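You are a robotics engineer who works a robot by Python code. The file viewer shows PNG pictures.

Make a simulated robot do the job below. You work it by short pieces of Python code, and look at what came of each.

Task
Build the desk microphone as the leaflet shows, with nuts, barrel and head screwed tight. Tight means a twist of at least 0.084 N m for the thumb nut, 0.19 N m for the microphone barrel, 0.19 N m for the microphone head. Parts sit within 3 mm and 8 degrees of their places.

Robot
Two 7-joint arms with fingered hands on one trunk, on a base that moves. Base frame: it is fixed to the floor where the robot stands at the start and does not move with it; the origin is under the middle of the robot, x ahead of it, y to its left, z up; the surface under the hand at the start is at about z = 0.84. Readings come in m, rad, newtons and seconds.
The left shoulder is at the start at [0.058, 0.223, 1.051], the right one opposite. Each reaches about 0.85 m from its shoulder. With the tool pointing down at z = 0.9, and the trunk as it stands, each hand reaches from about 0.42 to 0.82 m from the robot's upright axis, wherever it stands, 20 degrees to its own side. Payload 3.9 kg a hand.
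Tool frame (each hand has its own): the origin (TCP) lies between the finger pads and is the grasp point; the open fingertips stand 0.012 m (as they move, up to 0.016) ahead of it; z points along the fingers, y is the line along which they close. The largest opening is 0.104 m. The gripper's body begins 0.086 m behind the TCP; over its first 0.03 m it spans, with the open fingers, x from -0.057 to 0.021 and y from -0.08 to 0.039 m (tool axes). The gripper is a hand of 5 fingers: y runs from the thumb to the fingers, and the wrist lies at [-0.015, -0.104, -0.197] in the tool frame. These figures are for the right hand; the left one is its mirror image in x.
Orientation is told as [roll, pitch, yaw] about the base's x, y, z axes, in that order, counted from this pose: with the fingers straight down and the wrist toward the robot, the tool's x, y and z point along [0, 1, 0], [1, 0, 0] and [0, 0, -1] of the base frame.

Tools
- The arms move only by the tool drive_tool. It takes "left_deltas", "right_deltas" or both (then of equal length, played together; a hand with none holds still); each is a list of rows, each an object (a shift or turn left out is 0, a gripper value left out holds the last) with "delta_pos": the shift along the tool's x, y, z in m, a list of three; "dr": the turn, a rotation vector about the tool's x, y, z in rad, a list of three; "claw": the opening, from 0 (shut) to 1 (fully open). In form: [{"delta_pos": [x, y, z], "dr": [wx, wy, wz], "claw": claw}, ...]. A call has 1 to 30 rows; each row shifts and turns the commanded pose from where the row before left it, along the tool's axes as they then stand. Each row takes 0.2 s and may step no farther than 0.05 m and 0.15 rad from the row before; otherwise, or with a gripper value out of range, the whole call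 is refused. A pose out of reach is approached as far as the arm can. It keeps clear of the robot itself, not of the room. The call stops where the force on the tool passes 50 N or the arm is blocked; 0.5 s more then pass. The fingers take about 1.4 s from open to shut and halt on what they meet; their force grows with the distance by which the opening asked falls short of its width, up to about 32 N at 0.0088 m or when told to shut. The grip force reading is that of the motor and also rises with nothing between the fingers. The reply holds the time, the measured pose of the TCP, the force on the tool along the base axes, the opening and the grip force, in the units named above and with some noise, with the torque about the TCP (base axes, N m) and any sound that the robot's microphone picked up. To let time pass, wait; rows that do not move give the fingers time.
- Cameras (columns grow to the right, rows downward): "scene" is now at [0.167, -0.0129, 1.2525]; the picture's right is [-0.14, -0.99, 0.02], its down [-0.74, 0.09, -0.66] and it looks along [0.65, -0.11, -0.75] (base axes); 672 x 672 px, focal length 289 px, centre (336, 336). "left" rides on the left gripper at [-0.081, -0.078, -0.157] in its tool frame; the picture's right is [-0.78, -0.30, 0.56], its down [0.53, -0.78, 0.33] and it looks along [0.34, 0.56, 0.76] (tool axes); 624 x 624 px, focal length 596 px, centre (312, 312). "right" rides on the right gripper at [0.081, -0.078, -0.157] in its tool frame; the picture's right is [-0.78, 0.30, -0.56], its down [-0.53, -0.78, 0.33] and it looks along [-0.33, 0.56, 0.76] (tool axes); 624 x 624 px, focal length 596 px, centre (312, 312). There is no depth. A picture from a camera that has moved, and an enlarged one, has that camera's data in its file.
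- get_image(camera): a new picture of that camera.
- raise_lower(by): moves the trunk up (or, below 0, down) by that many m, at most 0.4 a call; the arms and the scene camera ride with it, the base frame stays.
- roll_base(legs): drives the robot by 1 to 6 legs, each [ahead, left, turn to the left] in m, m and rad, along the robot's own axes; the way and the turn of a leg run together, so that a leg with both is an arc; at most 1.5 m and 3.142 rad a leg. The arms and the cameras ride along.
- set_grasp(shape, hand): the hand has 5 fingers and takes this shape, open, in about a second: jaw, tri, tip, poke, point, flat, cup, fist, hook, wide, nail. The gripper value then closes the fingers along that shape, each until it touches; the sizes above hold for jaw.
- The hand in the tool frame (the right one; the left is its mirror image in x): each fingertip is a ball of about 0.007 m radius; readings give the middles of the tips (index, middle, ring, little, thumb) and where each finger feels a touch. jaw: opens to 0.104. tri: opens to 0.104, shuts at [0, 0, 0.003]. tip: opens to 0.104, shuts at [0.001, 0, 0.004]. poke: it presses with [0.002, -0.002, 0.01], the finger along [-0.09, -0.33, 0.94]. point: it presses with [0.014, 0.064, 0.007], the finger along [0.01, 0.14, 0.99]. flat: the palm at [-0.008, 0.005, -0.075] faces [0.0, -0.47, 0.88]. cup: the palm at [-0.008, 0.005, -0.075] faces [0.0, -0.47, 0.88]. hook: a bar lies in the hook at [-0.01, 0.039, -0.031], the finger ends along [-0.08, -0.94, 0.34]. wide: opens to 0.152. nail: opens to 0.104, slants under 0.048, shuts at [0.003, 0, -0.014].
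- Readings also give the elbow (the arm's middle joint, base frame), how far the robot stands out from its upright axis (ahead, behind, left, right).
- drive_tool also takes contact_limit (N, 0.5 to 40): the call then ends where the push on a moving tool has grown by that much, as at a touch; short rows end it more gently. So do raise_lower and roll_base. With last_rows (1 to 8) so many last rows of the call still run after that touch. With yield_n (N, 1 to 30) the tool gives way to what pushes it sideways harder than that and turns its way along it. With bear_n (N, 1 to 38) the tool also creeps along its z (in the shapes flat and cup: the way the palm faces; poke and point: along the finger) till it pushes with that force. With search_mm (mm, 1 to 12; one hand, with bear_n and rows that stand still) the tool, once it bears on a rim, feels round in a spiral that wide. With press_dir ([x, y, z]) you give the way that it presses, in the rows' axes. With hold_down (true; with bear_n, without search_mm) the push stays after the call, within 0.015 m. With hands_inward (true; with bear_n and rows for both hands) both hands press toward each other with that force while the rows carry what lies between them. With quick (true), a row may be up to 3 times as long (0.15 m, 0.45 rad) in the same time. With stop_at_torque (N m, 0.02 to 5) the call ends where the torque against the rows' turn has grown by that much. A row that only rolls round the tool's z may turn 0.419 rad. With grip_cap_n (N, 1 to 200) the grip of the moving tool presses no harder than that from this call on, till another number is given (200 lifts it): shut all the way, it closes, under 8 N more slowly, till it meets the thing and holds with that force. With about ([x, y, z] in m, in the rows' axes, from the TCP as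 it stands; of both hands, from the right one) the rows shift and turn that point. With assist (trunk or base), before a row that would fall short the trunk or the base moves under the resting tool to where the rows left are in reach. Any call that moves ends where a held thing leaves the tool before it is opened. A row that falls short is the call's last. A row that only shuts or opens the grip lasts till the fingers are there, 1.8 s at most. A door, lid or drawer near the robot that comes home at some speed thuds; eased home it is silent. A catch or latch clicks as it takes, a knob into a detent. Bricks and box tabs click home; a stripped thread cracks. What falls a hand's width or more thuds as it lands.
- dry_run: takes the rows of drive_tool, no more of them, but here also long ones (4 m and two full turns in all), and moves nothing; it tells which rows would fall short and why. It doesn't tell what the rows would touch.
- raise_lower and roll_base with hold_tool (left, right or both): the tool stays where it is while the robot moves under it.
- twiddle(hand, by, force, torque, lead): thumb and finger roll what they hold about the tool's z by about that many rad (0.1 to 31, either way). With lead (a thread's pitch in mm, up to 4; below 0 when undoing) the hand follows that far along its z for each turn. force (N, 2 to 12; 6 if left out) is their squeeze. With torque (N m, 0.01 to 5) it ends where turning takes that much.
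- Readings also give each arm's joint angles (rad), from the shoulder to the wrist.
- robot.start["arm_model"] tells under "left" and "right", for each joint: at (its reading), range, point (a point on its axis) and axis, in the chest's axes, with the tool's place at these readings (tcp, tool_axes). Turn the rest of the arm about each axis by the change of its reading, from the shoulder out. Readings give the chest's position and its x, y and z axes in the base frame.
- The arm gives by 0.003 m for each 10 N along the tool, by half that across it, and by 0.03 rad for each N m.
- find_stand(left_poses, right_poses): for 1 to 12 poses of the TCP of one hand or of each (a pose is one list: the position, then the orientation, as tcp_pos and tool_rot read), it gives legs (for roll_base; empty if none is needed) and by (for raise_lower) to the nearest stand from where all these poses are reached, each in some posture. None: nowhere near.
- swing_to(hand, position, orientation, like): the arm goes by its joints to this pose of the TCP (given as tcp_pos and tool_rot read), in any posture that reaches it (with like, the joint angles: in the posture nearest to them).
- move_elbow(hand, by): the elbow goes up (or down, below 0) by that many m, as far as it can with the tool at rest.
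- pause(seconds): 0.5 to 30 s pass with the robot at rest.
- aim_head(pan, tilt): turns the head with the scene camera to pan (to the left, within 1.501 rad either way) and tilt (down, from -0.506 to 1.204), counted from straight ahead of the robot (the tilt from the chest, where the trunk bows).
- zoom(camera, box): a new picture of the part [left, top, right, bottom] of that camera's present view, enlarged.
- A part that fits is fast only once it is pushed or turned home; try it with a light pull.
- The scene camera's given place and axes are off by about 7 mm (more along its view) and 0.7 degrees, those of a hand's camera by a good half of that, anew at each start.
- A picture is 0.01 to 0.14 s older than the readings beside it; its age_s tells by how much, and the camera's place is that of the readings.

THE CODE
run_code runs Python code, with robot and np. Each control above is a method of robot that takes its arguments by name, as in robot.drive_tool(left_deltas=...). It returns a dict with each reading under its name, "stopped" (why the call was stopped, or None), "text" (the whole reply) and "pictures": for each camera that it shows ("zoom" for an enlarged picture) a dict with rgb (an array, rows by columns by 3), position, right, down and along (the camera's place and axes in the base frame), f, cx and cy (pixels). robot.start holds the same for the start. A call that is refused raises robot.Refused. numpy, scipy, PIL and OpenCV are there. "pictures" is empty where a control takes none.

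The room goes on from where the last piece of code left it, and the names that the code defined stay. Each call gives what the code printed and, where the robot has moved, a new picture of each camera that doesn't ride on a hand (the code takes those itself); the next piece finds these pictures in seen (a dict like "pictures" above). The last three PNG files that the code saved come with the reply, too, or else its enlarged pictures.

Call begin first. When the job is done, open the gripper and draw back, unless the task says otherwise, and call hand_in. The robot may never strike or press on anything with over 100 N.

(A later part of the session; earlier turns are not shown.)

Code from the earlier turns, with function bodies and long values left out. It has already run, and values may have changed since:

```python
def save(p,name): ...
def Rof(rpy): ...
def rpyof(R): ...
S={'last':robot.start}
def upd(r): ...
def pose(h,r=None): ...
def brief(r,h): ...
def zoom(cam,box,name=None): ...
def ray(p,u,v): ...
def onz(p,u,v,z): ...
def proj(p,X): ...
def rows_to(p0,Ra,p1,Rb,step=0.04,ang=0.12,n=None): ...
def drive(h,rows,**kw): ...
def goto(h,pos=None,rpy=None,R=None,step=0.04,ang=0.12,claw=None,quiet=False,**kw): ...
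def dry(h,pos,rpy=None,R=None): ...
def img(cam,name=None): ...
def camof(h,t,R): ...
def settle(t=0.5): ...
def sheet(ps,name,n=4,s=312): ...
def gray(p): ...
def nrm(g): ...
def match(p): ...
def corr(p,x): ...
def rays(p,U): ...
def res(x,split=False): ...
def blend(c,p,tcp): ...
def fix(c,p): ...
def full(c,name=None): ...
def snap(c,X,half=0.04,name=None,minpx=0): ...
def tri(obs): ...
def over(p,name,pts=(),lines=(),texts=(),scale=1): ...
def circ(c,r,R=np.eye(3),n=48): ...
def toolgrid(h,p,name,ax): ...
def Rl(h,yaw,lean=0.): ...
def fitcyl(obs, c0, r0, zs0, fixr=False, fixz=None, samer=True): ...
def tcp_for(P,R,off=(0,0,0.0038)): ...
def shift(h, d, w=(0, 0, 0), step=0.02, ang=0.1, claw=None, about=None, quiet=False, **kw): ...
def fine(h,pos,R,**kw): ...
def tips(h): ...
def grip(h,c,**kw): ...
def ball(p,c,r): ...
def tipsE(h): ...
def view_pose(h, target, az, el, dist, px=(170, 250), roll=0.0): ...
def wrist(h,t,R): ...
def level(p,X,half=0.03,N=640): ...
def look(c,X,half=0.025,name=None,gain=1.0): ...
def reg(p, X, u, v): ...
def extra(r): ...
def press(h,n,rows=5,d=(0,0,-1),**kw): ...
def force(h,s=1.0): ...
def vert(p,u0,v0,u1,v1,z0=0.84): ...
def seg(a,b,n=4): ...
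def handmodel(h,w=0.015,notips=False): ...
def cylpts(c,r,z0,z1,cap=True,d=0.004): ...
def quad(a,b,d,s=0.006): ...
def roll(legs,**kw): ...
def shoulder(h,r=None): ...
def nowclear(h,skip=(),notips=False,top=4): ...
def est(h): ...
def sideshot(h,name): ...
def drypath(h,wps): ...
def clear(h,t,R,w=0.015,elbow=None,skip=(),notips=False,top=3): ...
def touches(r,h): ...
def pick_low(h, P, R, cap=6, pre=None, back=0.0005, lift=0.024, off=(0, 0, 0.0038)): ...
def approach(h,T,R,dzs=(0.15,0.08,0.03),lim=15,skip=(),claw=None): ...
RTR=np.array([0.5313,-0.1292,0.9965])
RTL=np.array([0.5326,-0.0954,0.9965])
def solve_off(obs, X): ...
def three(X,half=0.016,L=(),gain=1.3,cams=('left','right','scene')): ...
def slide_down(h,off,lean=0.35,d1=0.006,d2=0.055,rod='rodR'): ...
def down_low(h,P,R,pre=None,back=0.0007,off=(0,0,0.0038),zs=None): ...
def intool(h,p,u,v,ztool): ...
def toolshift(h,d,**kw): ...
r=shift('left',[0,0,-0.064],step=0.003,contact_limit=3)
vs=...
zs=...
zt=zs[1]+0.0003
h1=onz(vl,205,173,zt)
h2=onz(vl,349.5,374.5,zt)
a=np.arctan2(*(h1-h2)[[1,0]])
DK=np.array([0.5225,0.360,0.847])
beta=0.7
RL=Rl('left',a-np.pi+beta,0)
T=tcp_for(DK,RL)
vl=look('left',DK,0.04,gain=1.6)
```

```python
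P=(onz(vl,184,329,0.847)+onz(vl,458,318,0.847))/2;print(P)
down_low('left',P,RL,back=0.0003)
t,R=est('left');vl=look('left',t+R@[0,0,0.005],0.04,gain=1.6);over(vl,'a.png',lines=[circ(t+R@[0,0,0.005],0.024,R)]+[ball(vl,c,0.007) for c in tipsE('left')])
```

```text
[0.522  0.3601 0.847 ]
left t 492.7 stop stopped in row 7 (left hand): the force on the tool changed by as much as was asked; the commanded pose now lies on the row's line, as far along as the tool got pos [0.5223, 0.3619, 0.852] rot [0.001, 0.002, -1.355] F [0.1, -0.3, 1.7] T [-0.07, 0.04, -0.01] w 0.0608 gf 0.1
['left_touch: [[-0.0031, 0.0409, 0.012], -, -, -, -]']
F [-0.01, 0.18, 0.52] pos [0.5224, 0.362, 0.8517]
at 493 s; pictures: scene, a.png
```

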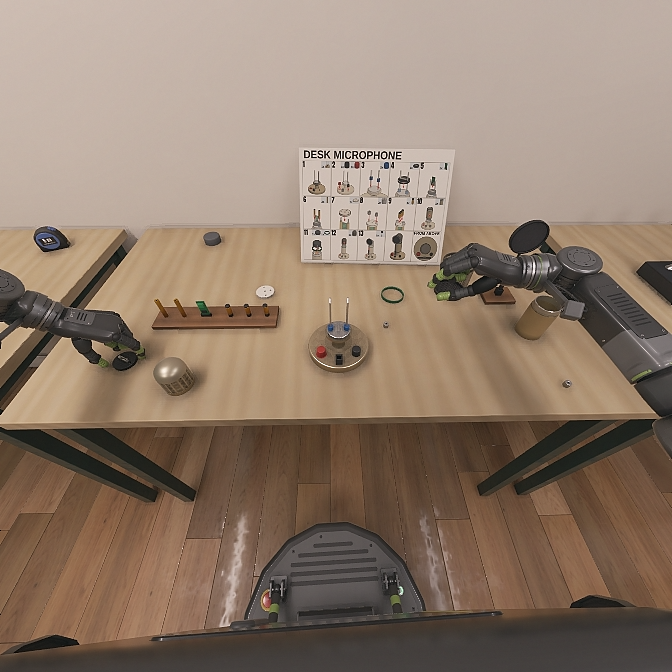

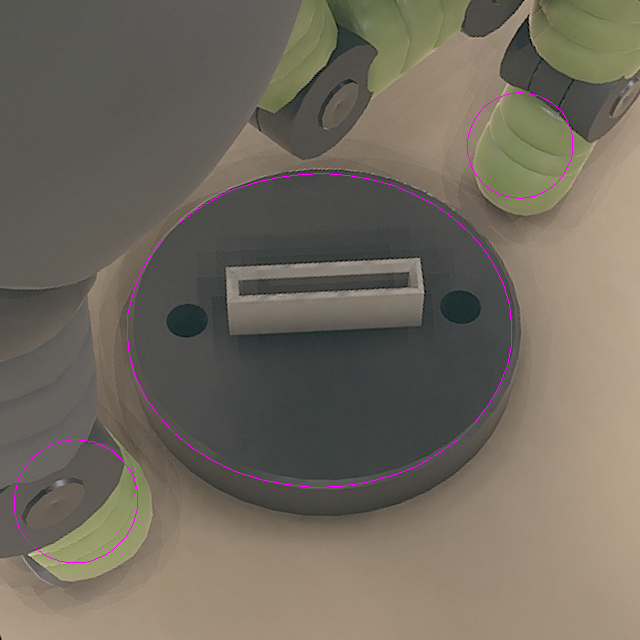

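```python
print(intool('left',vl,324,314,0.005))
grip('left',0.0,grip_cap_n=8);force('left',0.6)
r=shift('left',[0,0,0.024],step=0.008);touches(r,'left')
r=shift('left',[0,0,0.1],step=0.02);touches(r,'left')
settle();t,R=est('left');vl=look('left',t+R@[0,0,0.005],0.04,gain=1.6);over(vl,'a.png',lines=[circ(t+R@[0,0,0.005],0.024,R)])
```

```text
[0.0003 0.001  0.005 ]
left t 495.0 stop None pos [0.522, 0.36, 0.8531] rot [0.0, 0.003, -1.357] F [0.4, 0.2, 1.5] T [0.07, 0.01, 0.01] w 0.0425 gf 8.3
['left_fingertips: [[-0.0004, 0.027, 0.0037], [0.0086, -0.0036, -0.0525], [0.0254, -0.0067, -0.0604], [0.0361, -0.0085, -0.0671], [0.0003, -0.031, 0.003]]', 'left_touch: [[-0.0002, 0.0215, 0.005], -, -, -, [-0.0002, -0.0264, 0.0047]]']
F [-0.2, 0.1, 1.37] pos [0.522, 0.3601, 0.8531]
left t 496.6 stop stopped in row 3 (left hand): the held thing left the tool; the commanded pose is now the measured one pos [0.5232, 0.3614, 0.8695] rot [0.001, 0.0, -1.357] F [0.5, -0.4, -0.2] T [0.0, 0.01, 0.03] w 0.0189 gf 0.0
[]
left t 498.3 stop None pos [0.5212, 0.3628, 0.9667] rot [0.001, 0.0, -1.357] F [0.6, -0.4, 0.6] T [-0.01, 0.02, -0.05] w 0.0 gf 8.1
[]
at 499 s; pictures: scene, a.png
```

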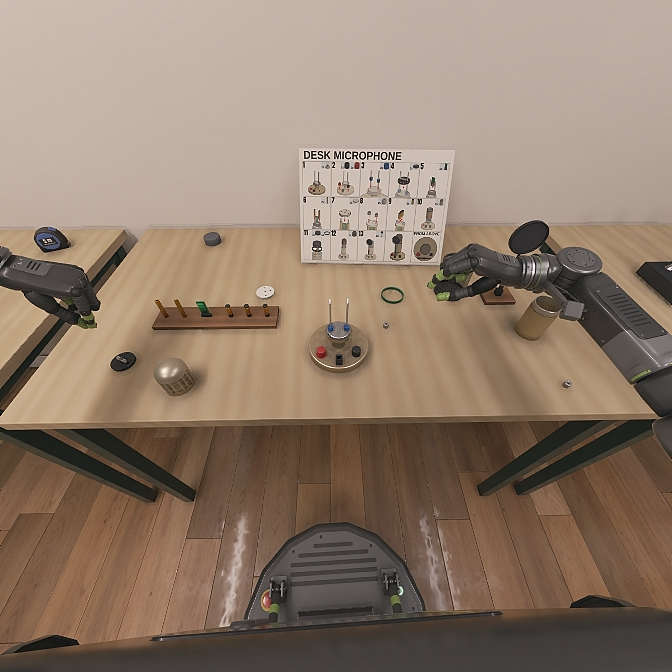

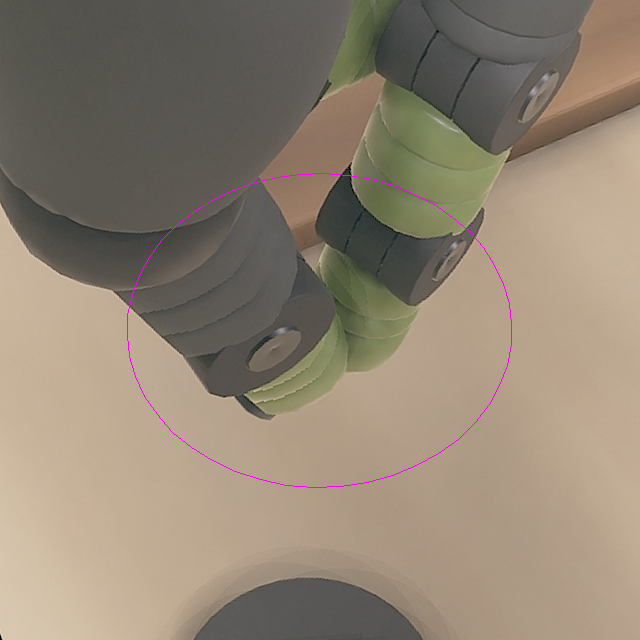

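```python
RL=Rl('left',a-np.pi/2,0)
goto('left',[0.52,0.36,0.90],R=RL,claw=0.18);nowclear('left')
settle();vl=look('left',DK,0.04,'a.png',gain=1.6)
```

```text
left t 500.8 stop None pos [0.5214, 0.3588, 0.9022] rot [-0.006, 0.003, -0.472] F [0.5, -1.1, -0.3] T [0.0, -0.01, 0.0] w 0.0172 gf 0.1
left clear [(92, 'rack'), (103, 'head'), (386, 'stand'), (415, 'rodL')] upper arm (341, 'head') elbow [0.1348 0.4628 1.1397]
at 501 s; pictures: scene, a.png
```

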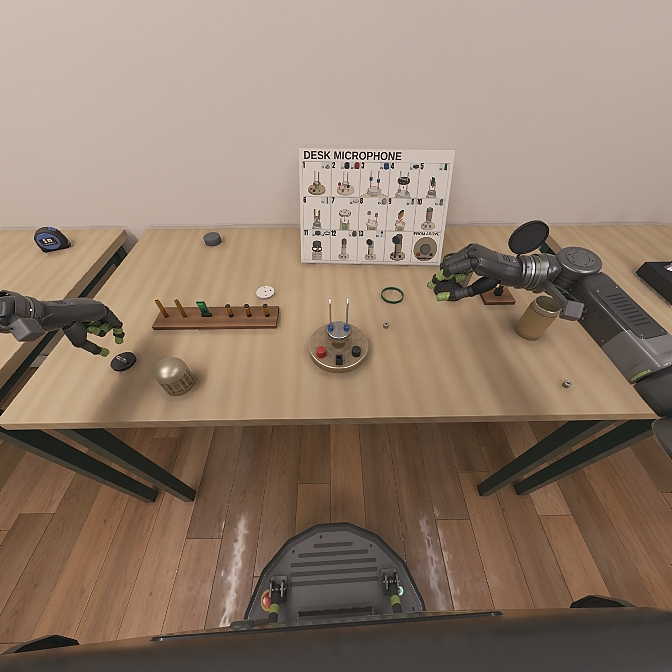

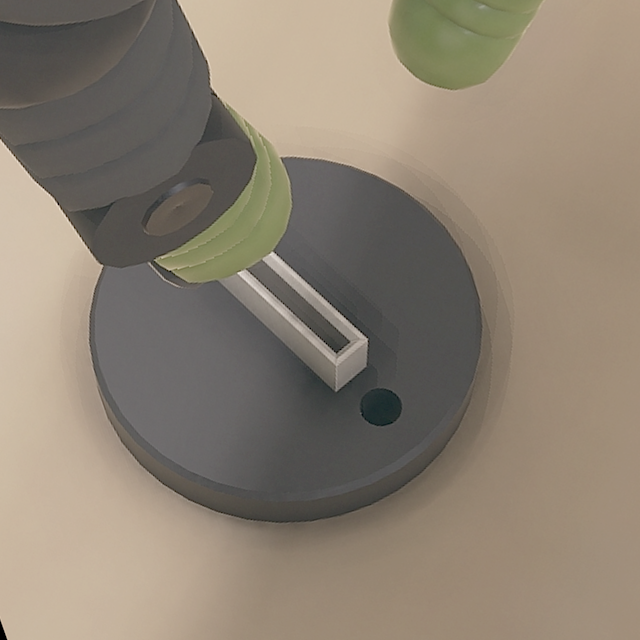

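```python
c,r_,zs=fitcyl([(vl,0,[(285,520),(170,489),(410,480)]),(vl,1,[(290,157),(89,335),(482,325),(420,206)])],DK,0.024,[0.84,0.8465],fixz=[0])
h2=onz(vl,381,407,0.847);a=np.arctan2(*(c-h2[:2])[[1,0]]);print(h2,np.linalg.norm(c-h2[:2]),a)
e1=onz(vl,335,364,0.8555);e2=onz(vl,228,272,0.8555);a2=np.arctan2(*(e2-e1)[[1,0]]);print(a2)
print('block height',[ (z,onz(vl,335,364,z)[:2]-onz(vl,336,392,0.847)[:2]) for z in (0.854,0.855,0.856)])
RL=Rl('left',(a+a2)/2-np.pi/2,0)
down_low('left',c,RL,back=0.0003,zs=0.847)
t,R=est('left');vl=look('left',t+R@[0,0,0.008],0.03,gain=1.6)
B=[t+R@np.array(x) for x in [(-.012,-.0026,.004),(.012,-.0026,.004),(.012,.0026,.004),(-.012,.0026,.004),(-.012,-.0026,.004)]]
over(vl,'a.png',lines=[circ(t+R@[0,0,0.0125],0.024,R),B])
```

```text
c [0.5215 0.3643] r [0.0247 0.0247] z [0.84   0.8457] rms mm 0.118
[0.5136 0.3489 0.847 ] 0.017328418531256013 1.1011065929788653
1.1455032785077224
block height [(0.854, array([0.0001, 0.0002])), (0.855, array([-0.0004,  0.0001])), (0.856, array([-0.0009, -0.0001]))]
left t 504.2 stop stopped in row 5 (left hand): the force on the tool changed by as much as was asked; the commanded pose now lies on the row's line, as far along as the tool got pos [0.5219, 0.365, 0.8608] rot [0.002, 0.001, -0.448] F [0.1, -0.2, 1.4] T [0.01, 0.01, 0.0] w 0.0175 gf 0.1
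['left_touch: [[-0.0028, 0.0187, 0.0121], -, -, -, -]']
F [-0.05, 0.12, 0.42] pos [0.5218, 0.3653, 0.8608]
at 505 s; pictures: scene, a.png
```

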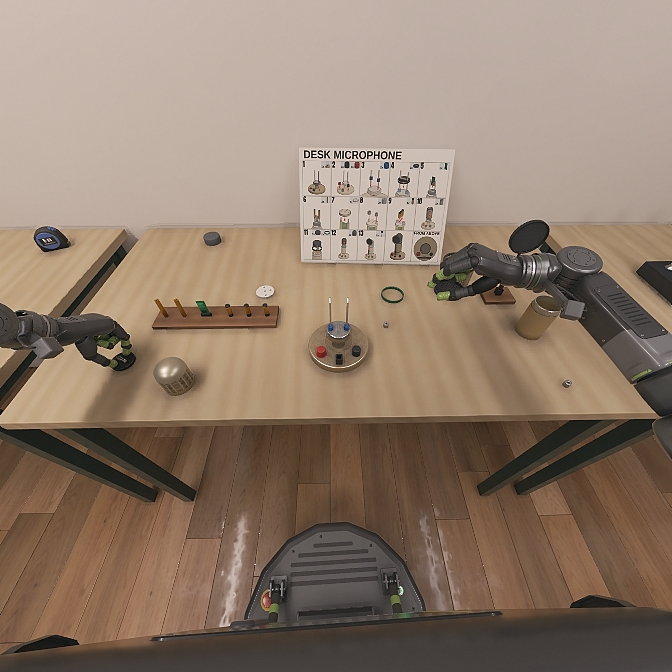

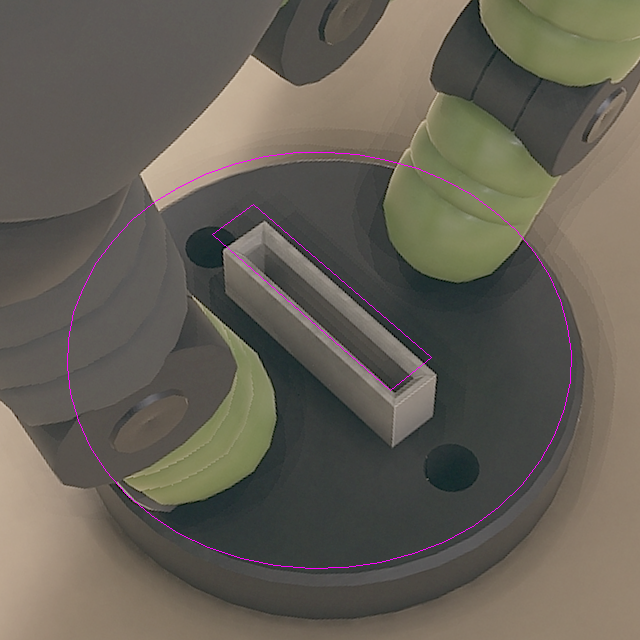

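```python
print(intool('left',vl,208,247,0.0125),intool('left',vl,452,467,0.0125))
toolshift('left',[-0.0005,0,0])
r=drive('left',[{'delta_pos':[0,0,0]}]*2,bear_n=3);brief(r,'left')
r=grip('left',0.0,grip_cap_n=5,bear_n=3)
force('left',0.6)
for i in range(4):
    r=shift('left',[0,0,0.0015]);touches(r,'left')
    if r['stopped']: break
force('left',1.0)
t,R=est('left');vl=look('left',t+R@[0,0,0.008],0.03,gain=1.6);over(vl,'a.png',lines=[circ(t+R@[0,0,0.0125],0.024,R)])
```

```text
[0.0163 0.0001 0.0125] [-0.018  -0.0002  0.0125]
left t 505.5 stop None pos [0.5218, 0.3653, 0.8608] rot [0.002, 0.003, -0.448] F [0.0, -0.3, 0.1] T [0.05, 0.02, -0.02] w 0.0197 gf 0.1
left t 506.4 stop None pos [0.5217, 0.3646, 0.8607] rot [0.002, 0.001, -0.448] F [0.8, -0.3, 2.8] T [0.01, 0.04, 0.02] w 0.0194 gf 0.2
left t 507.2 stop None pos [0.5213, 0.3646, 0.861] rot [0.002, 0.003, -0.448] F [0.2, 0.4, 2.7] T [0.03, 0.03, 0.0] w 0.0035 gf 0.1
['left_fingertips: [[-0.0013, 0.01, 0.0037], [0.0086, -0.0041, -0.0475], [0.0253, -0.0069, -0.0547], [0.0353, -0.0079, -0.0617], [-0.0001, -0.0105, 0.0033]]', 'left_touch: [[-0.0035, 0.0081, 0.0089], -, -, -, [-0.0035, -0.0135, 0.0129]]']
F [0.34, -0.23, 2.77] pos [0.5217, 0.3645, 0.8606]
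left t 508.2 stop None pos [0.5216, 0.3646, 0.8609] rot [0.002, 0.001, -0.448] F [0.3, 0.4, 2.7] T [-0.04, 0.0, 0.0] w 0.0017 gf 5.1
['left_touch: [[-0.0006, 0.0036, 0.0066], -, -, -, [-0.0003, -0.0012, 0.0051]]']
left t 508.9 stop None pos [0.5223, 0.3653, 0.8637] rot [0.002, 0.001, -0.448] F [-0.2, 0.5, 2.1] T [-0.03, 0.02, 0.02] w 0.0017 gf 4.9
[]
left t 509.3 stop None pos [0.5221, 0.3655, 0.8639] rot [0.002, 0.003, -0.448] F [0.9, 0.2, 1.3] T [0.02, -0.01, 0.0] w 0.0017 gf 4.7
[]
left t 509.9 stop None pos [0.5222, 0.3645, 0.8652] rot [0.002, 0.003, -0.448] F [0.5, 0.6, -0.2] T [-0.01, -0.01, -0.02] w 0.0017 gf 4.8
[]
F [0.16, -0.19, 0.0] pos [0.5225, 0.3643, 0.8653]
at 511 s; pictures: scene, a.png
```

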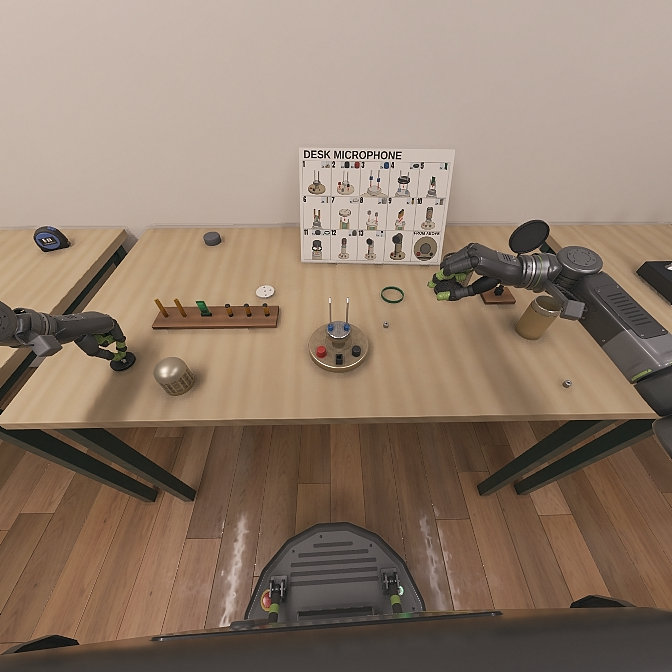

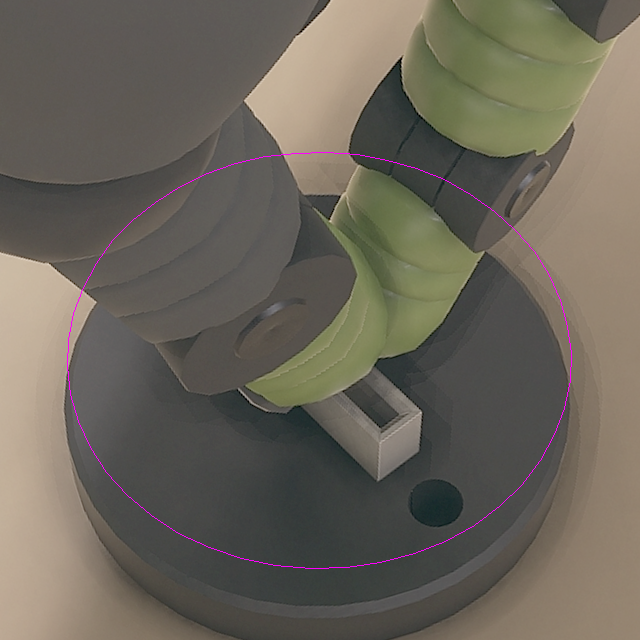

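```python
shift('left',[0,0,0.04],step=0.01)
upd(robot.set_grasp(shape='nail',hand='left'))
r=grip('left',0.17)
f=np.array(r['left_fingertips']);NOFF=(f[0]+f[4])/2;print(NOFF)
shift('left',[0,0,-0.03],step=0.01)
settle();t,R=est('left');vl=look('left',[0.5215,0.364,0.85],0.04,'a.png',gain=1.6)
```

```text
left t 511.6 stop stopped in row 2 (left hand): the held thing left the tool; the commanded pose is now the measured one pos [0.5222, 0.3644, 0.865] rot [0.002, 0.003, -0.448] F [0.4, 0.2, 0.0] T [0.0, 0.0, 0.02] w 0.0017 gf 4.5
left t 514.9 stop None pos [0.5223, 0.3644, 0.8652] rot [0.002, 0.003, -0.448] F [0.9, 0.1, 0.1] T [-0.04, 0.03, 0.02] w 0.0185 gf 0.0
['left_fingertips: [[-0.004, 0.0178, -0.0138], [0.009, -0.0046, -0.0473], [0.0249, -0.007, -0.0544], [0.0362, -0.0083, -0.0619], [-0.0021, -0.0167, -0.0156]]']
[-0.003   0.0006 -0.0147]
left t 515.9 stop None pos [0.5236, 0.3641, 0.8409] rot [0.002, -0.005, -0.446] F [0.0, 0.1, 7.8] T [-0.03, 0.0, 0.02] w 0.019 gf 0.1
at 516 s; pictures: scene, a.png
```

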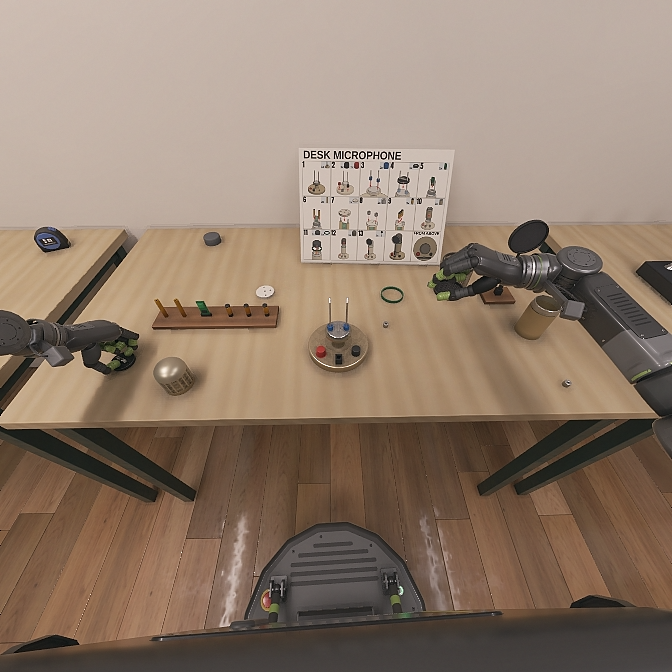

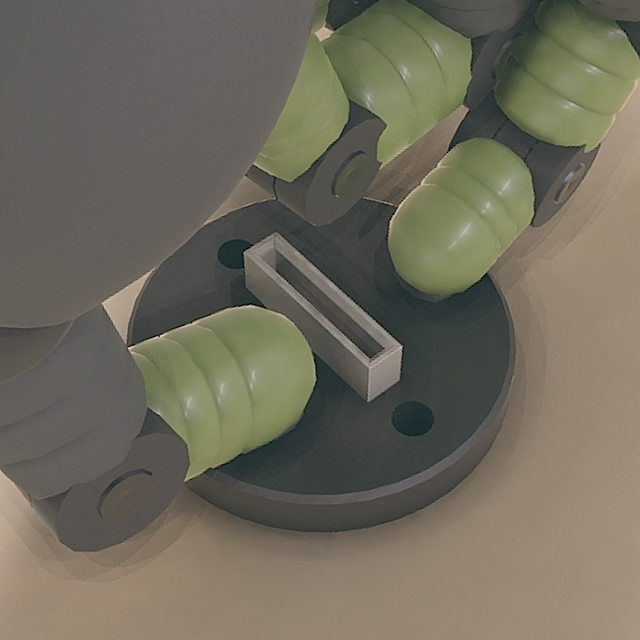

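```python
class Halt(Exception): pass
def drive(h,rows,**kw):
    r=upd(robot.drive_tool(**{h+'_deltas':rows},**kw))
    if r['stopped'] and not (('contact_limit' in kw and 'force on the tool changed' in r['stopped']) or 'stop_at_torque' in kw or 'search_mm' in kw):
        brief(r,h);raise Halt(r['stopped'])
    return r
zt=0.8409-0.847
h1=intool('left',vl,235,254,zt);h2=intool('left',vl,413,419,zt);print(h1,h2,np.linalg.norm(h1-h2))
m=(h1+h2)/2
shift('left',[0,0,0.008],step=0.004)
toolshift('left',[m[0]-NOFF[0],m[1]-0.0,0])
r=shift('left',[0,0,-0.008],step=0.001,contact_limit=2.5);touches(r,'left')
r=drive('left',[{'delta_pos':[0,0,0]}]*2,bear_n=3);brief(r,'left');touches(r,'left')
r=grip('left',0.0,grip_cap_n=5,bear_n=3)
r=settle(0.6);touches(r,'left');print(r['left_fingertips'],r['left_grip_width'],r['left_finger_force'])
t,R=est('left');vl=look('left',t+R@[0,0,-0.01],0.035,'a.png',gain=1.6)
```

```text
[ 0.0173 -0.0011 -0.0061] [-0.0173 -0.0025 -0.0061] 0.034609900174880484
left t 517.3 stop None pos [0.5228, 0.3645, 0.8438] rot [0.003, 0.002, -0.448] F [-0.1, -0.5, 0.0] T [0.0, -0.01, 0.0] w 0.0168 gf 0.1
left t 517.9 stop None pos [0.5215, 0.369, 0.8427] rot [0.003, 0.003, -0.446] F [0.5, -0.8, 0.2] T [0.04, -0.03, 0.01] w 0.0183 gf 0.1
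left t 519.4 stop stopped in row 5 (left hand): the force on the tool changed by as much as was asked; the commanded pose now lies on the row's line, as far along as the tool got pos [0.5223, 0.3686, 0.8404] rot [0.003, 0.002, -0.448] F [0.8, 0.2, 1.0] T [0.0, -0.04, 0.02] w 0.0185 gf 0.0
['left_touch: [[-0.0055, 0.0121, -0.0065], -, -, -, -]']
left t 519.9 stop None pos [0.5224, 0.3686, 0.8402] rot [0.003, 0.002, -0.446] F [0.1, 0.9, 1.5] T [-0.04, 0.0, 0.01] w 0.0185 gf 0.0
['left_touch: [[-0.0054, 0.0137, -0.0067], -, -, -, -]']
left t 521.1 stop None pos [0.5223, 0.3677, 0.8402] rot [0.003, 0.002, -0.448] F [0.2, 0.4, 2.0] T [-0.03, 0.01, 0.01] w 0.0044 gf 5.1
['left_fingertips: [[-0.0039, 0.0053, -0.0149], [0.0093, -0.0036, -0.0475], [0.0255, -0.0067, -0.0558], [0.0362, -0.0083, -0.0619], [-0.0017, -0.013, -0.0147]]', 'left_touch: [[-0.0073, 0.0066, -0.0088], -, -, -, [-0.0015, -0.0065, -0.0131]]']
['left_touch: [[-0.0033, 0.0029, -0.0101], -, -, -, [-0.0031, -0.0057, -0.0153]]']
[[-0.0046, 0.0055, -0.0152], [0.008, -0.0038, -0.0541], [0.0256, -0.006, -0.061], [0.0363, -0.007, -0.0674], [-0.0031, -0.011, -0.0157]] 0.0039 5.2
at 522 s; pictures: scene, a.png
```

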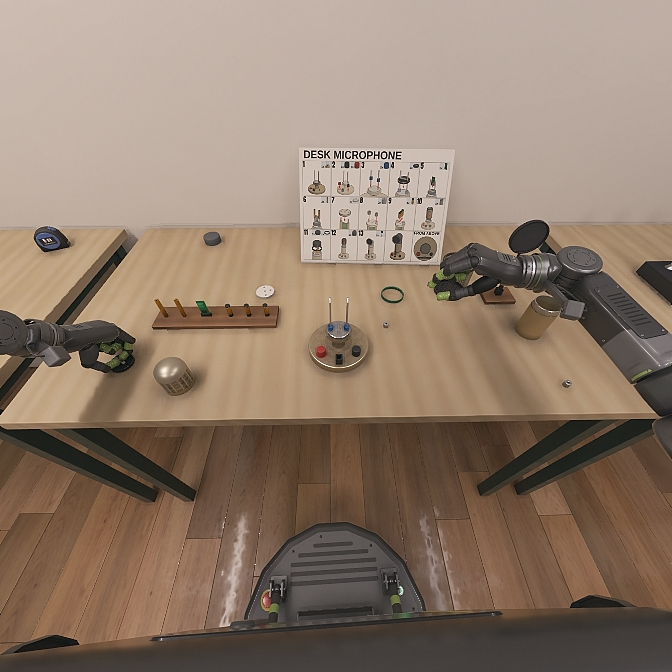

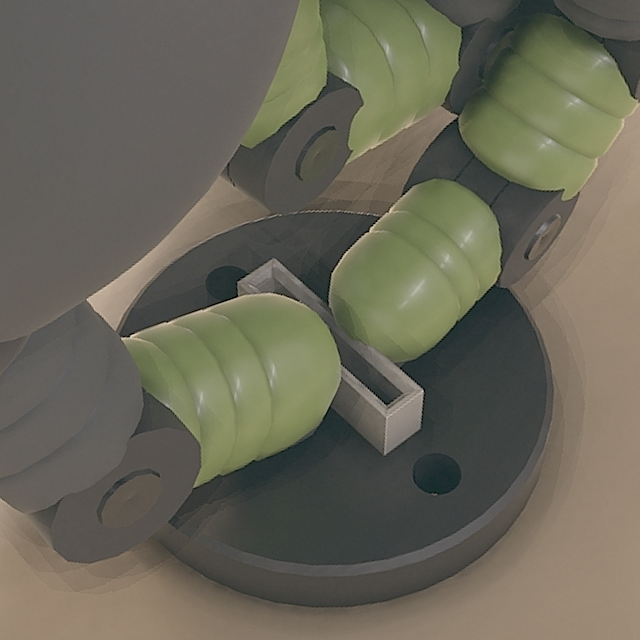

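```python
for i in range(5):
    r=shift('left',[0,0,0.003]);touches(r,'left')
r=settle(1.5);touches(r,'left');print(r['left_fingertips'],r['left_grip_width'],r['left_finger_force'])
t,R=est('left');vl=look('left',t+R@[0,0,-0.01],0.035,'a.png',gain=1.6);vs=look('scene',t+R@[0,0,-0.01],0.04,'b.png',gain=1.6)
```

```text
left t 522.3 stop None pos [0.5218, 0.3662, 0.8434] rot [0.003, 0.003, -0.448] F [-0.3, -0.6, -0.3] T [-0.01, -0.01, 0.0] w 0.0035 gf 4.8
['left_touch: [[-0.0032, -0.0005, -0.013], -, -, -, [-0.0024, -0.0061, -0.0136]]']
left t 523.0 stop None pos [0.5216, 0.3672, 0.8461] rot [0.003, 0.003, -0.448] F [0.6, -0.7, 0.2] T [-0.03, 0.0, 0.0] w 0.0035 gf 4.8
['left_touch: [[-0.0026, 0.0009, -0.0131], -, -, -, [-0.0031, -0.0053, -0.0139]]']
left t 523.4 stop None pos [0.5211, 0.3692, 0.848] rot [0.003, 0.002, -0.448] F [0.5, 0.0, -0.4] T [0.0, -0.06, 0.03] w 0.0035 gf 5.2
['left_touch: [[-0.0027, 0.0001, -0.0133], -, -, -, [-0.0031, -0.0064, -0.0141]]']
left t 524.0 stop None pos [0.5211, 0.3675, 0.8519] rot [0.003, 0.002, -0.448] F [-0.4, 0.4, -0.4] T [0.0, -0.01, 0.03] w 0.0035 gf 5.1
['left_touch: [[-0.0035, 0.0, -0.0128], -, -, -, [-0.0021, -0.0068, -0.0139]]']
left t 524.5 stop None pos [0.5216, 0.3688, 0.8546] rot [0.003, 0.002, -0.448] F [-0.7, -0.4, -0.3] T [-0.02, 0.02, -0.01] w 0.0035 gf 5.2
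['left_touch: [[-0.0033, 0.0001, -0.013], -, -, -, [-0.0027, -0.0059, -0.0139]]']
['left_touch: [[-0.0015, -0.0005, -0.0111], -, -, -, [-0.0023, -0.0055, -0.0128]]']
[[-0.0042, 0.0058, -0.0137], [0.0075, -0.0021, -0.057], [0.0251, -0.0051, -0.0643], [0.0368, -0.0058, -0.0689], [-0.0018, -0.0109, -0.0149]] 0.0008 4.8
at 526 s; pictures: scene, a.png, b.png
```

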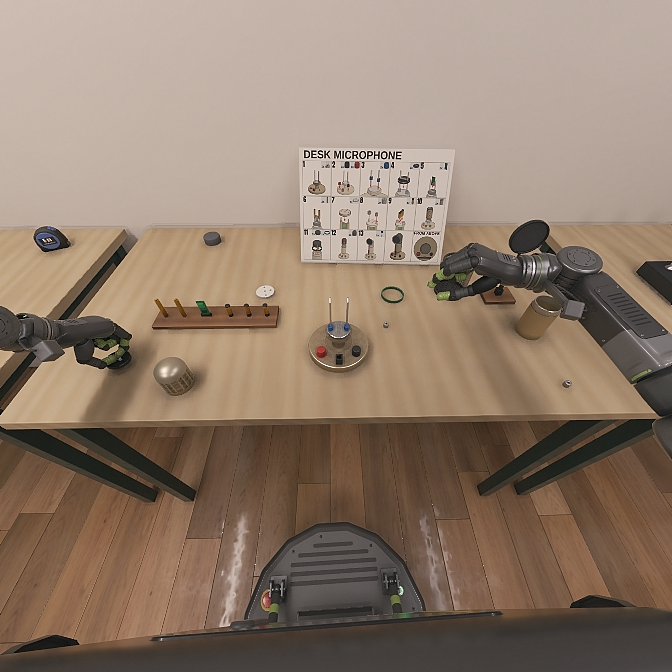

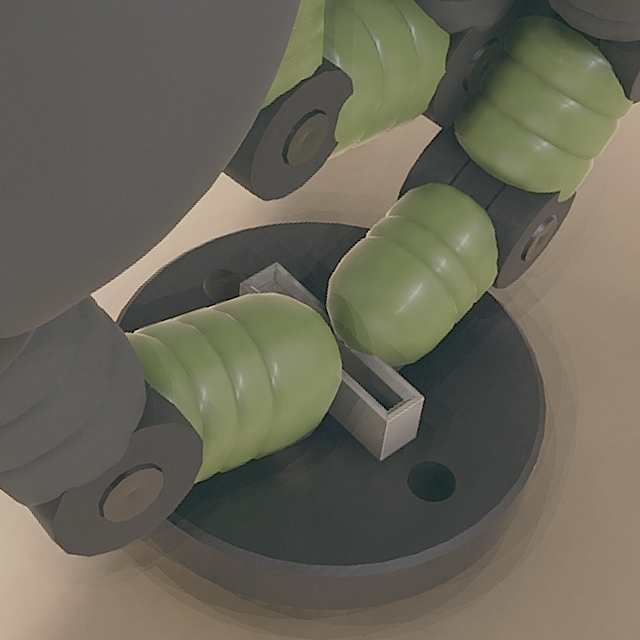

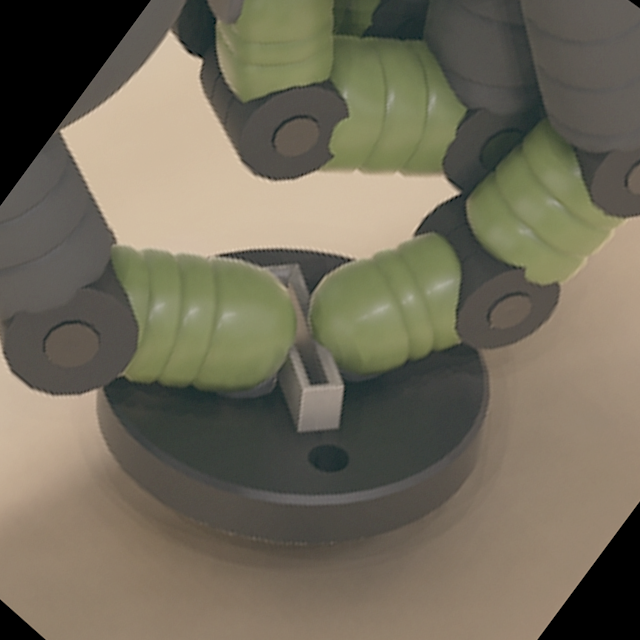

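```python
try:
    r=shift('left',[0,0,-0.017],step=0.004,contact_limit=2.5);touches(r,'left')
except Halt as e: print(e)
print(S['last']['left_fingertips'])
t,R=est('left');vl=look('left',t+R@[0,0,-0.01],0.035,'a.png',gain=1.6)
```

```text
left t 527.7 stop stopped in row 5 (left hand): the force on the tool changed by as much as was asked; the commanded pose now lies on the row's line, as far along as the tool got pos [0.5225, 0.3689, 0.841] rot [0.003, 0.002, -0.448] F [-0.7, -0.4, 0.5] T [-0.02, 0.01, 0.0] w 0.0014 gf 5.4
['left_touch: [[-0.0005, 0.0003, -0.0101], -, -, -, [-0.0017, -0.0051, -0.0138]]']
[[-0.0042, 0.0058, -0.0137], [0.0075, -0.0021, -0.057], [0.0251, -0.0051, -0.0643], [0.0368, -0.0058, -0.0689], [-0.0018, -0.0109, -0.0149]]
at 528 s; pictures: scene, a.png
```

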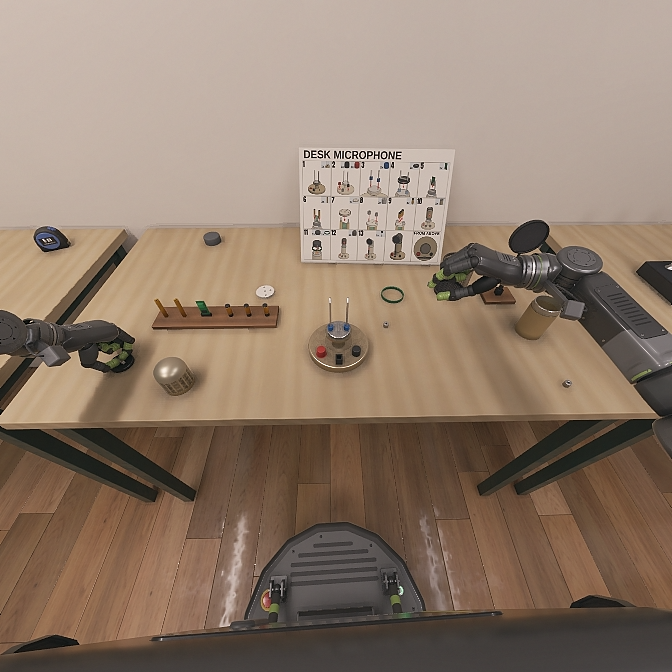

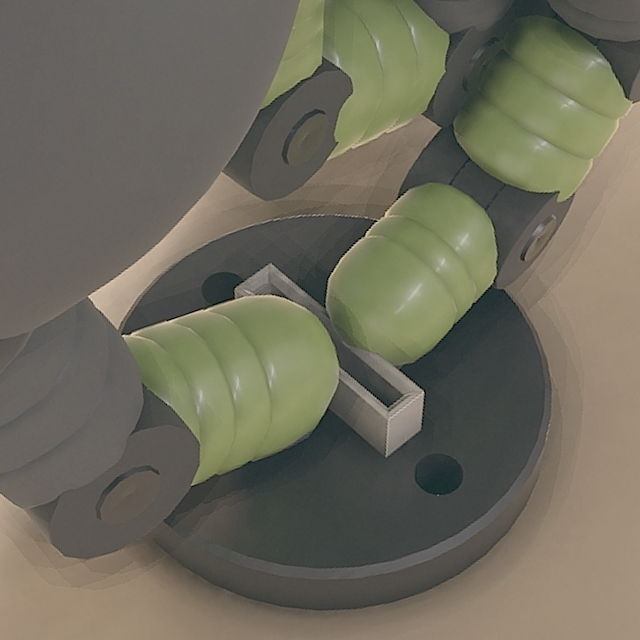

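```python
grip('left',0.18)
shift('left',[0,0,0.06],step=0.015)
r=upd(robot.set_grasp(shape='tri',hand='left'));print(r['left_fingertips'])
for c_ in [0.45,0.58]:
    r=grip('left',c_)
RL=Rl('left',1.12-np.pi+beta,0)
goto('left',[0.5215,0.3655,0.885],R=RL)
settle();vl=look('left',[0.5215,0.3655,0.847],0.045,'a.png',gain=1.6)
```

```text
left t 529.3 stop None pos [0.5225, 0.3694, 0.8405] rot [0.003, 0.003, -0.448] F [0.2, -0.6, 0.0] T [0.03, 0.02, -0.01] w 0.021 gf 0.1
['left_fingertips: [[-0.0032, 0.0155, -0.0156], [0.0086, -0.004, -0.0506], [0.0252, -0.0057, -0.059], [0.0357, -0.0074, -0.0638], [-0.0027, -0.0158, -0.0165]]']
left t 530.5 stop None pos [0.5212, 0.3671, 0.9015] rot [0.005, 0.002, -0.446] F [0.4, -0.2, 0.8] T [-0.01, -0.02, 0.01] w 0.0178 gf 0.0
[[-0.0088, 0.0578, 0.0033], [0.0085, 0.0569, 0.0036], [0.0249, -0.0072, -0.0548], [0.0362, -0.0071, -0.0607], [-0.0008, -0.0559, 0.0028]]
left t 533.1 stop None pos [0.5213, 0.3671, 0.9011] rot [0.003, 0.003, -0.448] F [-0.1, -0.1, 0.6] T [-0.02, 0.01, 0.03] w 0.0461 gf 0.1
['left_fingertips: [[-0.0097, 0.0299, 0.004], [0.0088, 0.0303, 0.0042], [0.0249, -0.0072, -0.0548], [0.0363, -0.0085, -0.0623], [-0.0001, -0.0316, 0.0028]]']
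left t 533.9 stop None pos [0.5213, 0.3671, 0.9011] rot [0.003, 0.003, -0.448] F [-0.1, -0.4, 0.0] T [-0.02, 0.02, -0.02] w 0.0581 gf 0.0
['left_fingertips: [[-0.0094, 0.0378, 0.0039], [0.0084, 0.0371, 0.0036], [0.0249, -0.0072, -0.0548], [0.0361, -0.0078, -0.0616], [-0.0003, -0.0366, 0.0034]]']
left t 535.9 stop None pos [0.5215, 0.3663, 0.8862] rot [0.002, -0.006, -1.323] F [0.8, 0.4, 0.0] T [-0.02, -0.01, -0.02] w 0.0582 gf 0.0
at 536 s; pictures: scene, a.png
```

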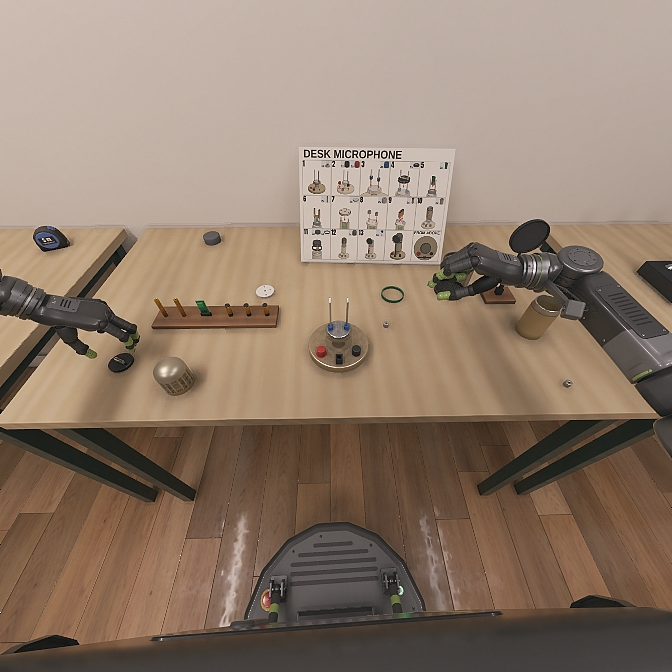

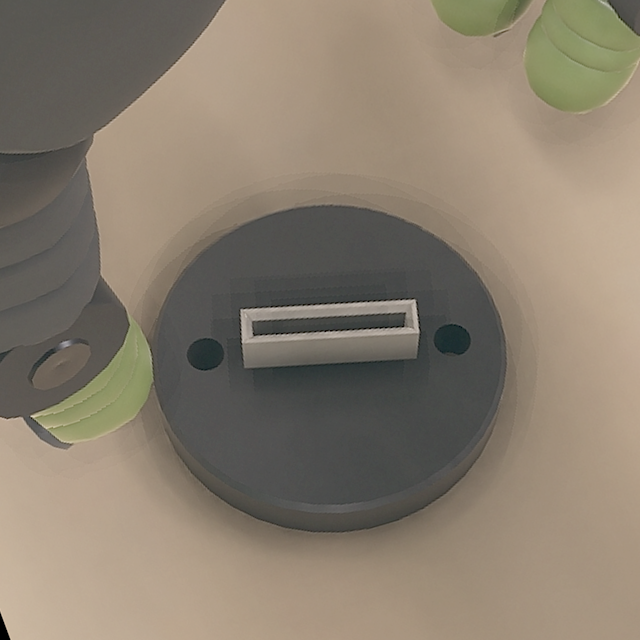

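```python
P=(onz(vl,206,354,0.847)+onz(vl,453,340,0.847))/2;print(P)
down_low('left',P,RL,back=0,pre=0.54,off=(0,-0.001,0.0038))
r=drive('left',[{'delta_pos':[0,0,0]}]*4,bear_n=4);brief(r,'left');touches(r,'left')
r=grip('left',0.0,grip_cap_n=3.5,bear_n=4)
def status(h,s=0.6):
    r=settle(s);touches(r,h);f=r[h+'_fingertips'];print('  tips',f[0],f[1],f[4],'w',r[h+'_grip_width'],'gf',r[h+'_finger_force'],'F',r[h+'_mean force'],'z',r[h+'_tcp_pos'][2])
status('left',1.0)
try:
    for i in range(3):
        r=shift('left',[0,0,0.003],quiet=True);touches(r,'left')
    for i in range(3): status('left',2)
except Halt as e: print(e)
t,R=est('left');vl=look('left',t+R@[0,0,0.005],0.045,'a.png',gain=1.6);vs=look('scene',t+R@[0,0,0.005],0.045,'b.png',gain=1.6)
```

```text
[0.517  0.3665 0.847 ]
left t 539.5 stop stopped in row 6 (left hand): the force on the tool changed by as much as was asked; the commanded pose now lies on the row's line, as far along as the tool got pos [0.5189, 0.3649, 0.8514] rot [0.003, 0.002, -1.321] F [0.6, -0.2, 0.1] T [-0.02, -0.03, 0.0] w 0.0555 gf 0.1
['left_touch: [-, [0.0121, 0.034, 0.0116], -, -, -]']
F [-0.66, -0.24, 2.54] pos [0.5186, 0.3648, 0.8519]
left t 540.9 stop None pos [0.5193, 0.3644, 0.8513] rot [0.006, -0.001, -1.319] F [0.6, 0.1, 3.9] T [-0.12, -0.06, 0.03] w 0.0553 gf 0.1
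['left_touch: [[-0.0127, 0.0373, 0.0115], [0.0105, 0.0341, 0.0125], -, -, -]']
left t 541.9 stop None pos [0.5178, 0.3654, 0.8516] rot [0.003, 0.002, -1.321] F [-0.4, 0.1, 4.0] T [-0.11, 0.01, -0.04] w 0.0458 gf 3.7
['left_fingertips: [[-0.0094, 0.0289, 0.0037], [0.0094, 0.0285, 0.0047], [0.0249, -0.0072, -0.0548], [0.036, -0.0076, -0.062], [-0.0002, -0.032, 0.003]]', 'left_touch: [[-0.0123, 0.0299, 0.0108], [0.0116, 0.0248, 0.0093], -, -, [-0.0017, -0.0306, 0.0067]]']
['left_touch: [[-0.0102, 0.0271, 0.0083], [0.0099, 0.0236, 0.0069], -, -, [-0.0014, -0.0271, 0.0048]]']
  tips [-0.0085, 0.0277, 0.0039] [0.0094, 0.0285, 0.0047] [-0.0009, -0.0306, 0.0029] w 0.044 gf 3.8 F [-0.14, -0.04, 4.03] z 0.8514
['left_touch: [[-0.0074, 0.0243, 0.0044], [0.0069, 0.0223, 0.004], -, -, [0.0007, -0.0254, 0.0047]]']
['left_touch: [[-0.0067, 0.0229, 0.0037], [0.0071, 0.0231, 0.0044], -, -, [-0.0001, -0.0248, 0.0037]]']
['left_touch: [[-0.0064, 0.023, 0.0042], [0.0064, 0.0235, 0.0037], -, -, [0.0006, -0.0249, 0.0045]]']
['left_touch: [[-0.0063, 0.0232, 0.0043], [0.0072, 0.0232, 0.0049], -, -, [-0.0001, -0.0246, 0.004]]']
  tips [-0.0085, 0.0277, 0.0039] [0.0094, 0.0285, 0.0047] [-0.0009, -0.0306, 0.0029] w 0.044 gf 3.1 F [0.08, 0.13, -0.22] z 0.8585
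['left_touch: [[-0.0064, 0.0235, 0.0042], [0.0071, 0.0235, 0.0035], -, -, [0.0005, -0.0244, 0.004]]']
  tips [-0.0085, 0.0277, 0.0039] [0.0094, 0.0285, 0.0047] [-0.0009, -0.0306, 0.0029] w 0.044 gf 3.2 F [-0.09, -0.06, -0.29] z 0.8585
['left_touch: [[-0.0073, 0.0223, 0.0036], [0.0071, 0.023, 0.0048], -, -, [-0.0003, -0.0246, 0.0039]]']
  tips [-0.0085, 0.0277, 0.0039] [0.0094, 0.0285, 0.0047] [-0.0009, -0.0306, 0.0029] w 0.044 gf 3.0 F [0.06, -0.31, -0.11] z 0.8585
at 551 s; pictures: scene, a.png, b.png
```

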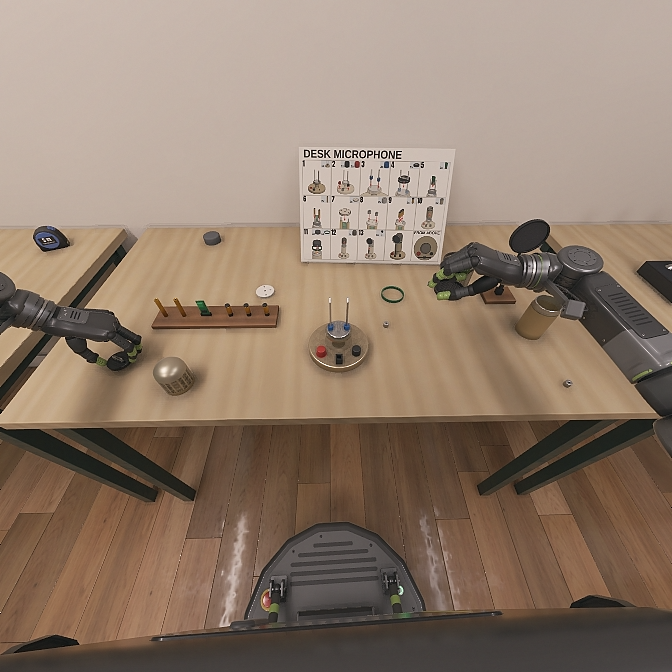

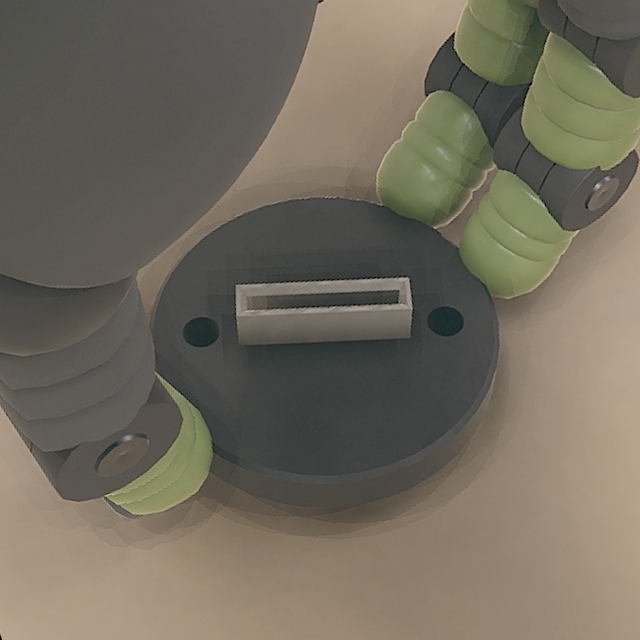

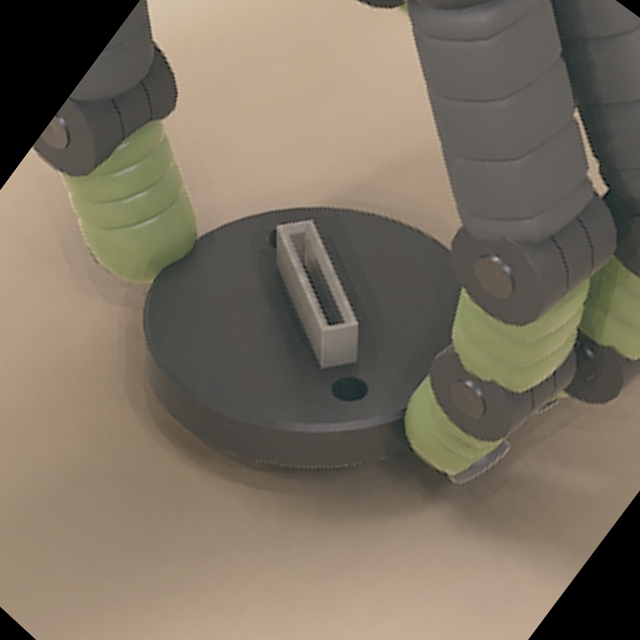

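```python
H1=intool('left',vl,201,332,0.0037);H2=intool('left',vl,445.5,321.5,0.0037);print(H1,H2,np.linalg.norm(H1-H2))
def yaw_for(H1,H2,ang):
    # yaw at which tool vector H2-H1 lies along world angle ang
    d=H2-H1;return ang-np.arctan2(d[0],d[1])
RA=np.arctan2(*(RTR-RTL)[[1,0]]);yaw=yaw_for(H1,H2,RA);print(RA,yaw)
RL=Rl('left',yaw,0);RM=(RTL+RTR)/2
shift('left',[0,0,0.05],step=0.008)
shift('left',[0,0,0.14],step=0.015);status('left')
T=RM+[0,0,0.007+0.012]-RL@((H1+H2)/2)
goto('left',[T[0],T[1],1.05],R=RL,step=0.02,ang=0.05);status('left')
goto('left',T,R=RL,step=0.01);status('left')
vl,vr,vs=three(RM+[0,0,0.008],0.04,gain=1.5)
```

```text
[ 0.0091 -0.0141  0.0037] [-0.0128  0.012   0.0037] 0.0340480768928413
-1.6092389168160837 -0.91271217829029
left t 552.6 stop None pos [0.5176, 0.3651, 0.9086] rot [0.003, 0.006, -1.321] F [-0.1, 0.4, -0.4] T [0.01, 0.03, -0.01] w 0.044 gf 3.5
left t 555.0 stop None pos [0.5179, 0.3659, 1.0489] rot [0.002, 0.005, -1.319] F [0.2, 0.4, 0.1] T [-0.01, 0.01, -0.01] w 0.0432 gf 3.9
['left_touch: [[-0.0072, 0.0231, 0.0045], [0.0071, 0.0226, 0.0034], -, -, [-0.0002, -0.0252, 0.0047]]']
  tips [-0.0085, 0.0277, 0.0039] [0.0094, 0.0285, 0.0047] [-0.0009, -0.0306, 0.0029] w 0.0432 gf 3.6 F [0.19, -0.22, -0.5] z 1.0486
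left t 561.6 stop None pos [0.5324, -0.1129, 1.0515] rot [0.0, 0.004, -0.921] F [1.1, 0.2, -0.1] T [0.02, 0.01, -0.02] w 0.0432 gf 3.7
['left_touch: [[-0.0059, 0.0223, 0.0045], [0.0074, 0.0221, 0.0036], -, -, [0.0005, -0.0247, 0.0041]]']
  tips [-0.0085, 0.0277, 0.0039] [0.0094, 0.0285, 0.0047] [-0.0009, -0.0306, 0.0029] w 0.0432 gf 3.3 F [-0.23, -0.46, -0.17] z 1.0515
left t 563.5 stop None pos [0.5336, -0.113, 1.0204] rot [-0.001, 0.004, -0.913] F [0.6, -0.4, -0.1] T [-0.01, -0.01, 0.01] w 0.0432 gf 3.3
['left_touch: [[-0.0076, 0.0218, 0.0033], [0.0071, 0.0215, 0.0046], -, -, [0.0005, -0.0255, 0.0044]]']
  tips [-0.0085, 0.0277, 0.0039] [0.0094, 0.0285, 0.0047] [-0.0009, -0.0306, 0.0029] w 0.0432 gf 3.9 F [-0.09, -0.31, -0.53] z 1.0203
at 565 s; pictures: scene, a.png, b.png, c.png
```

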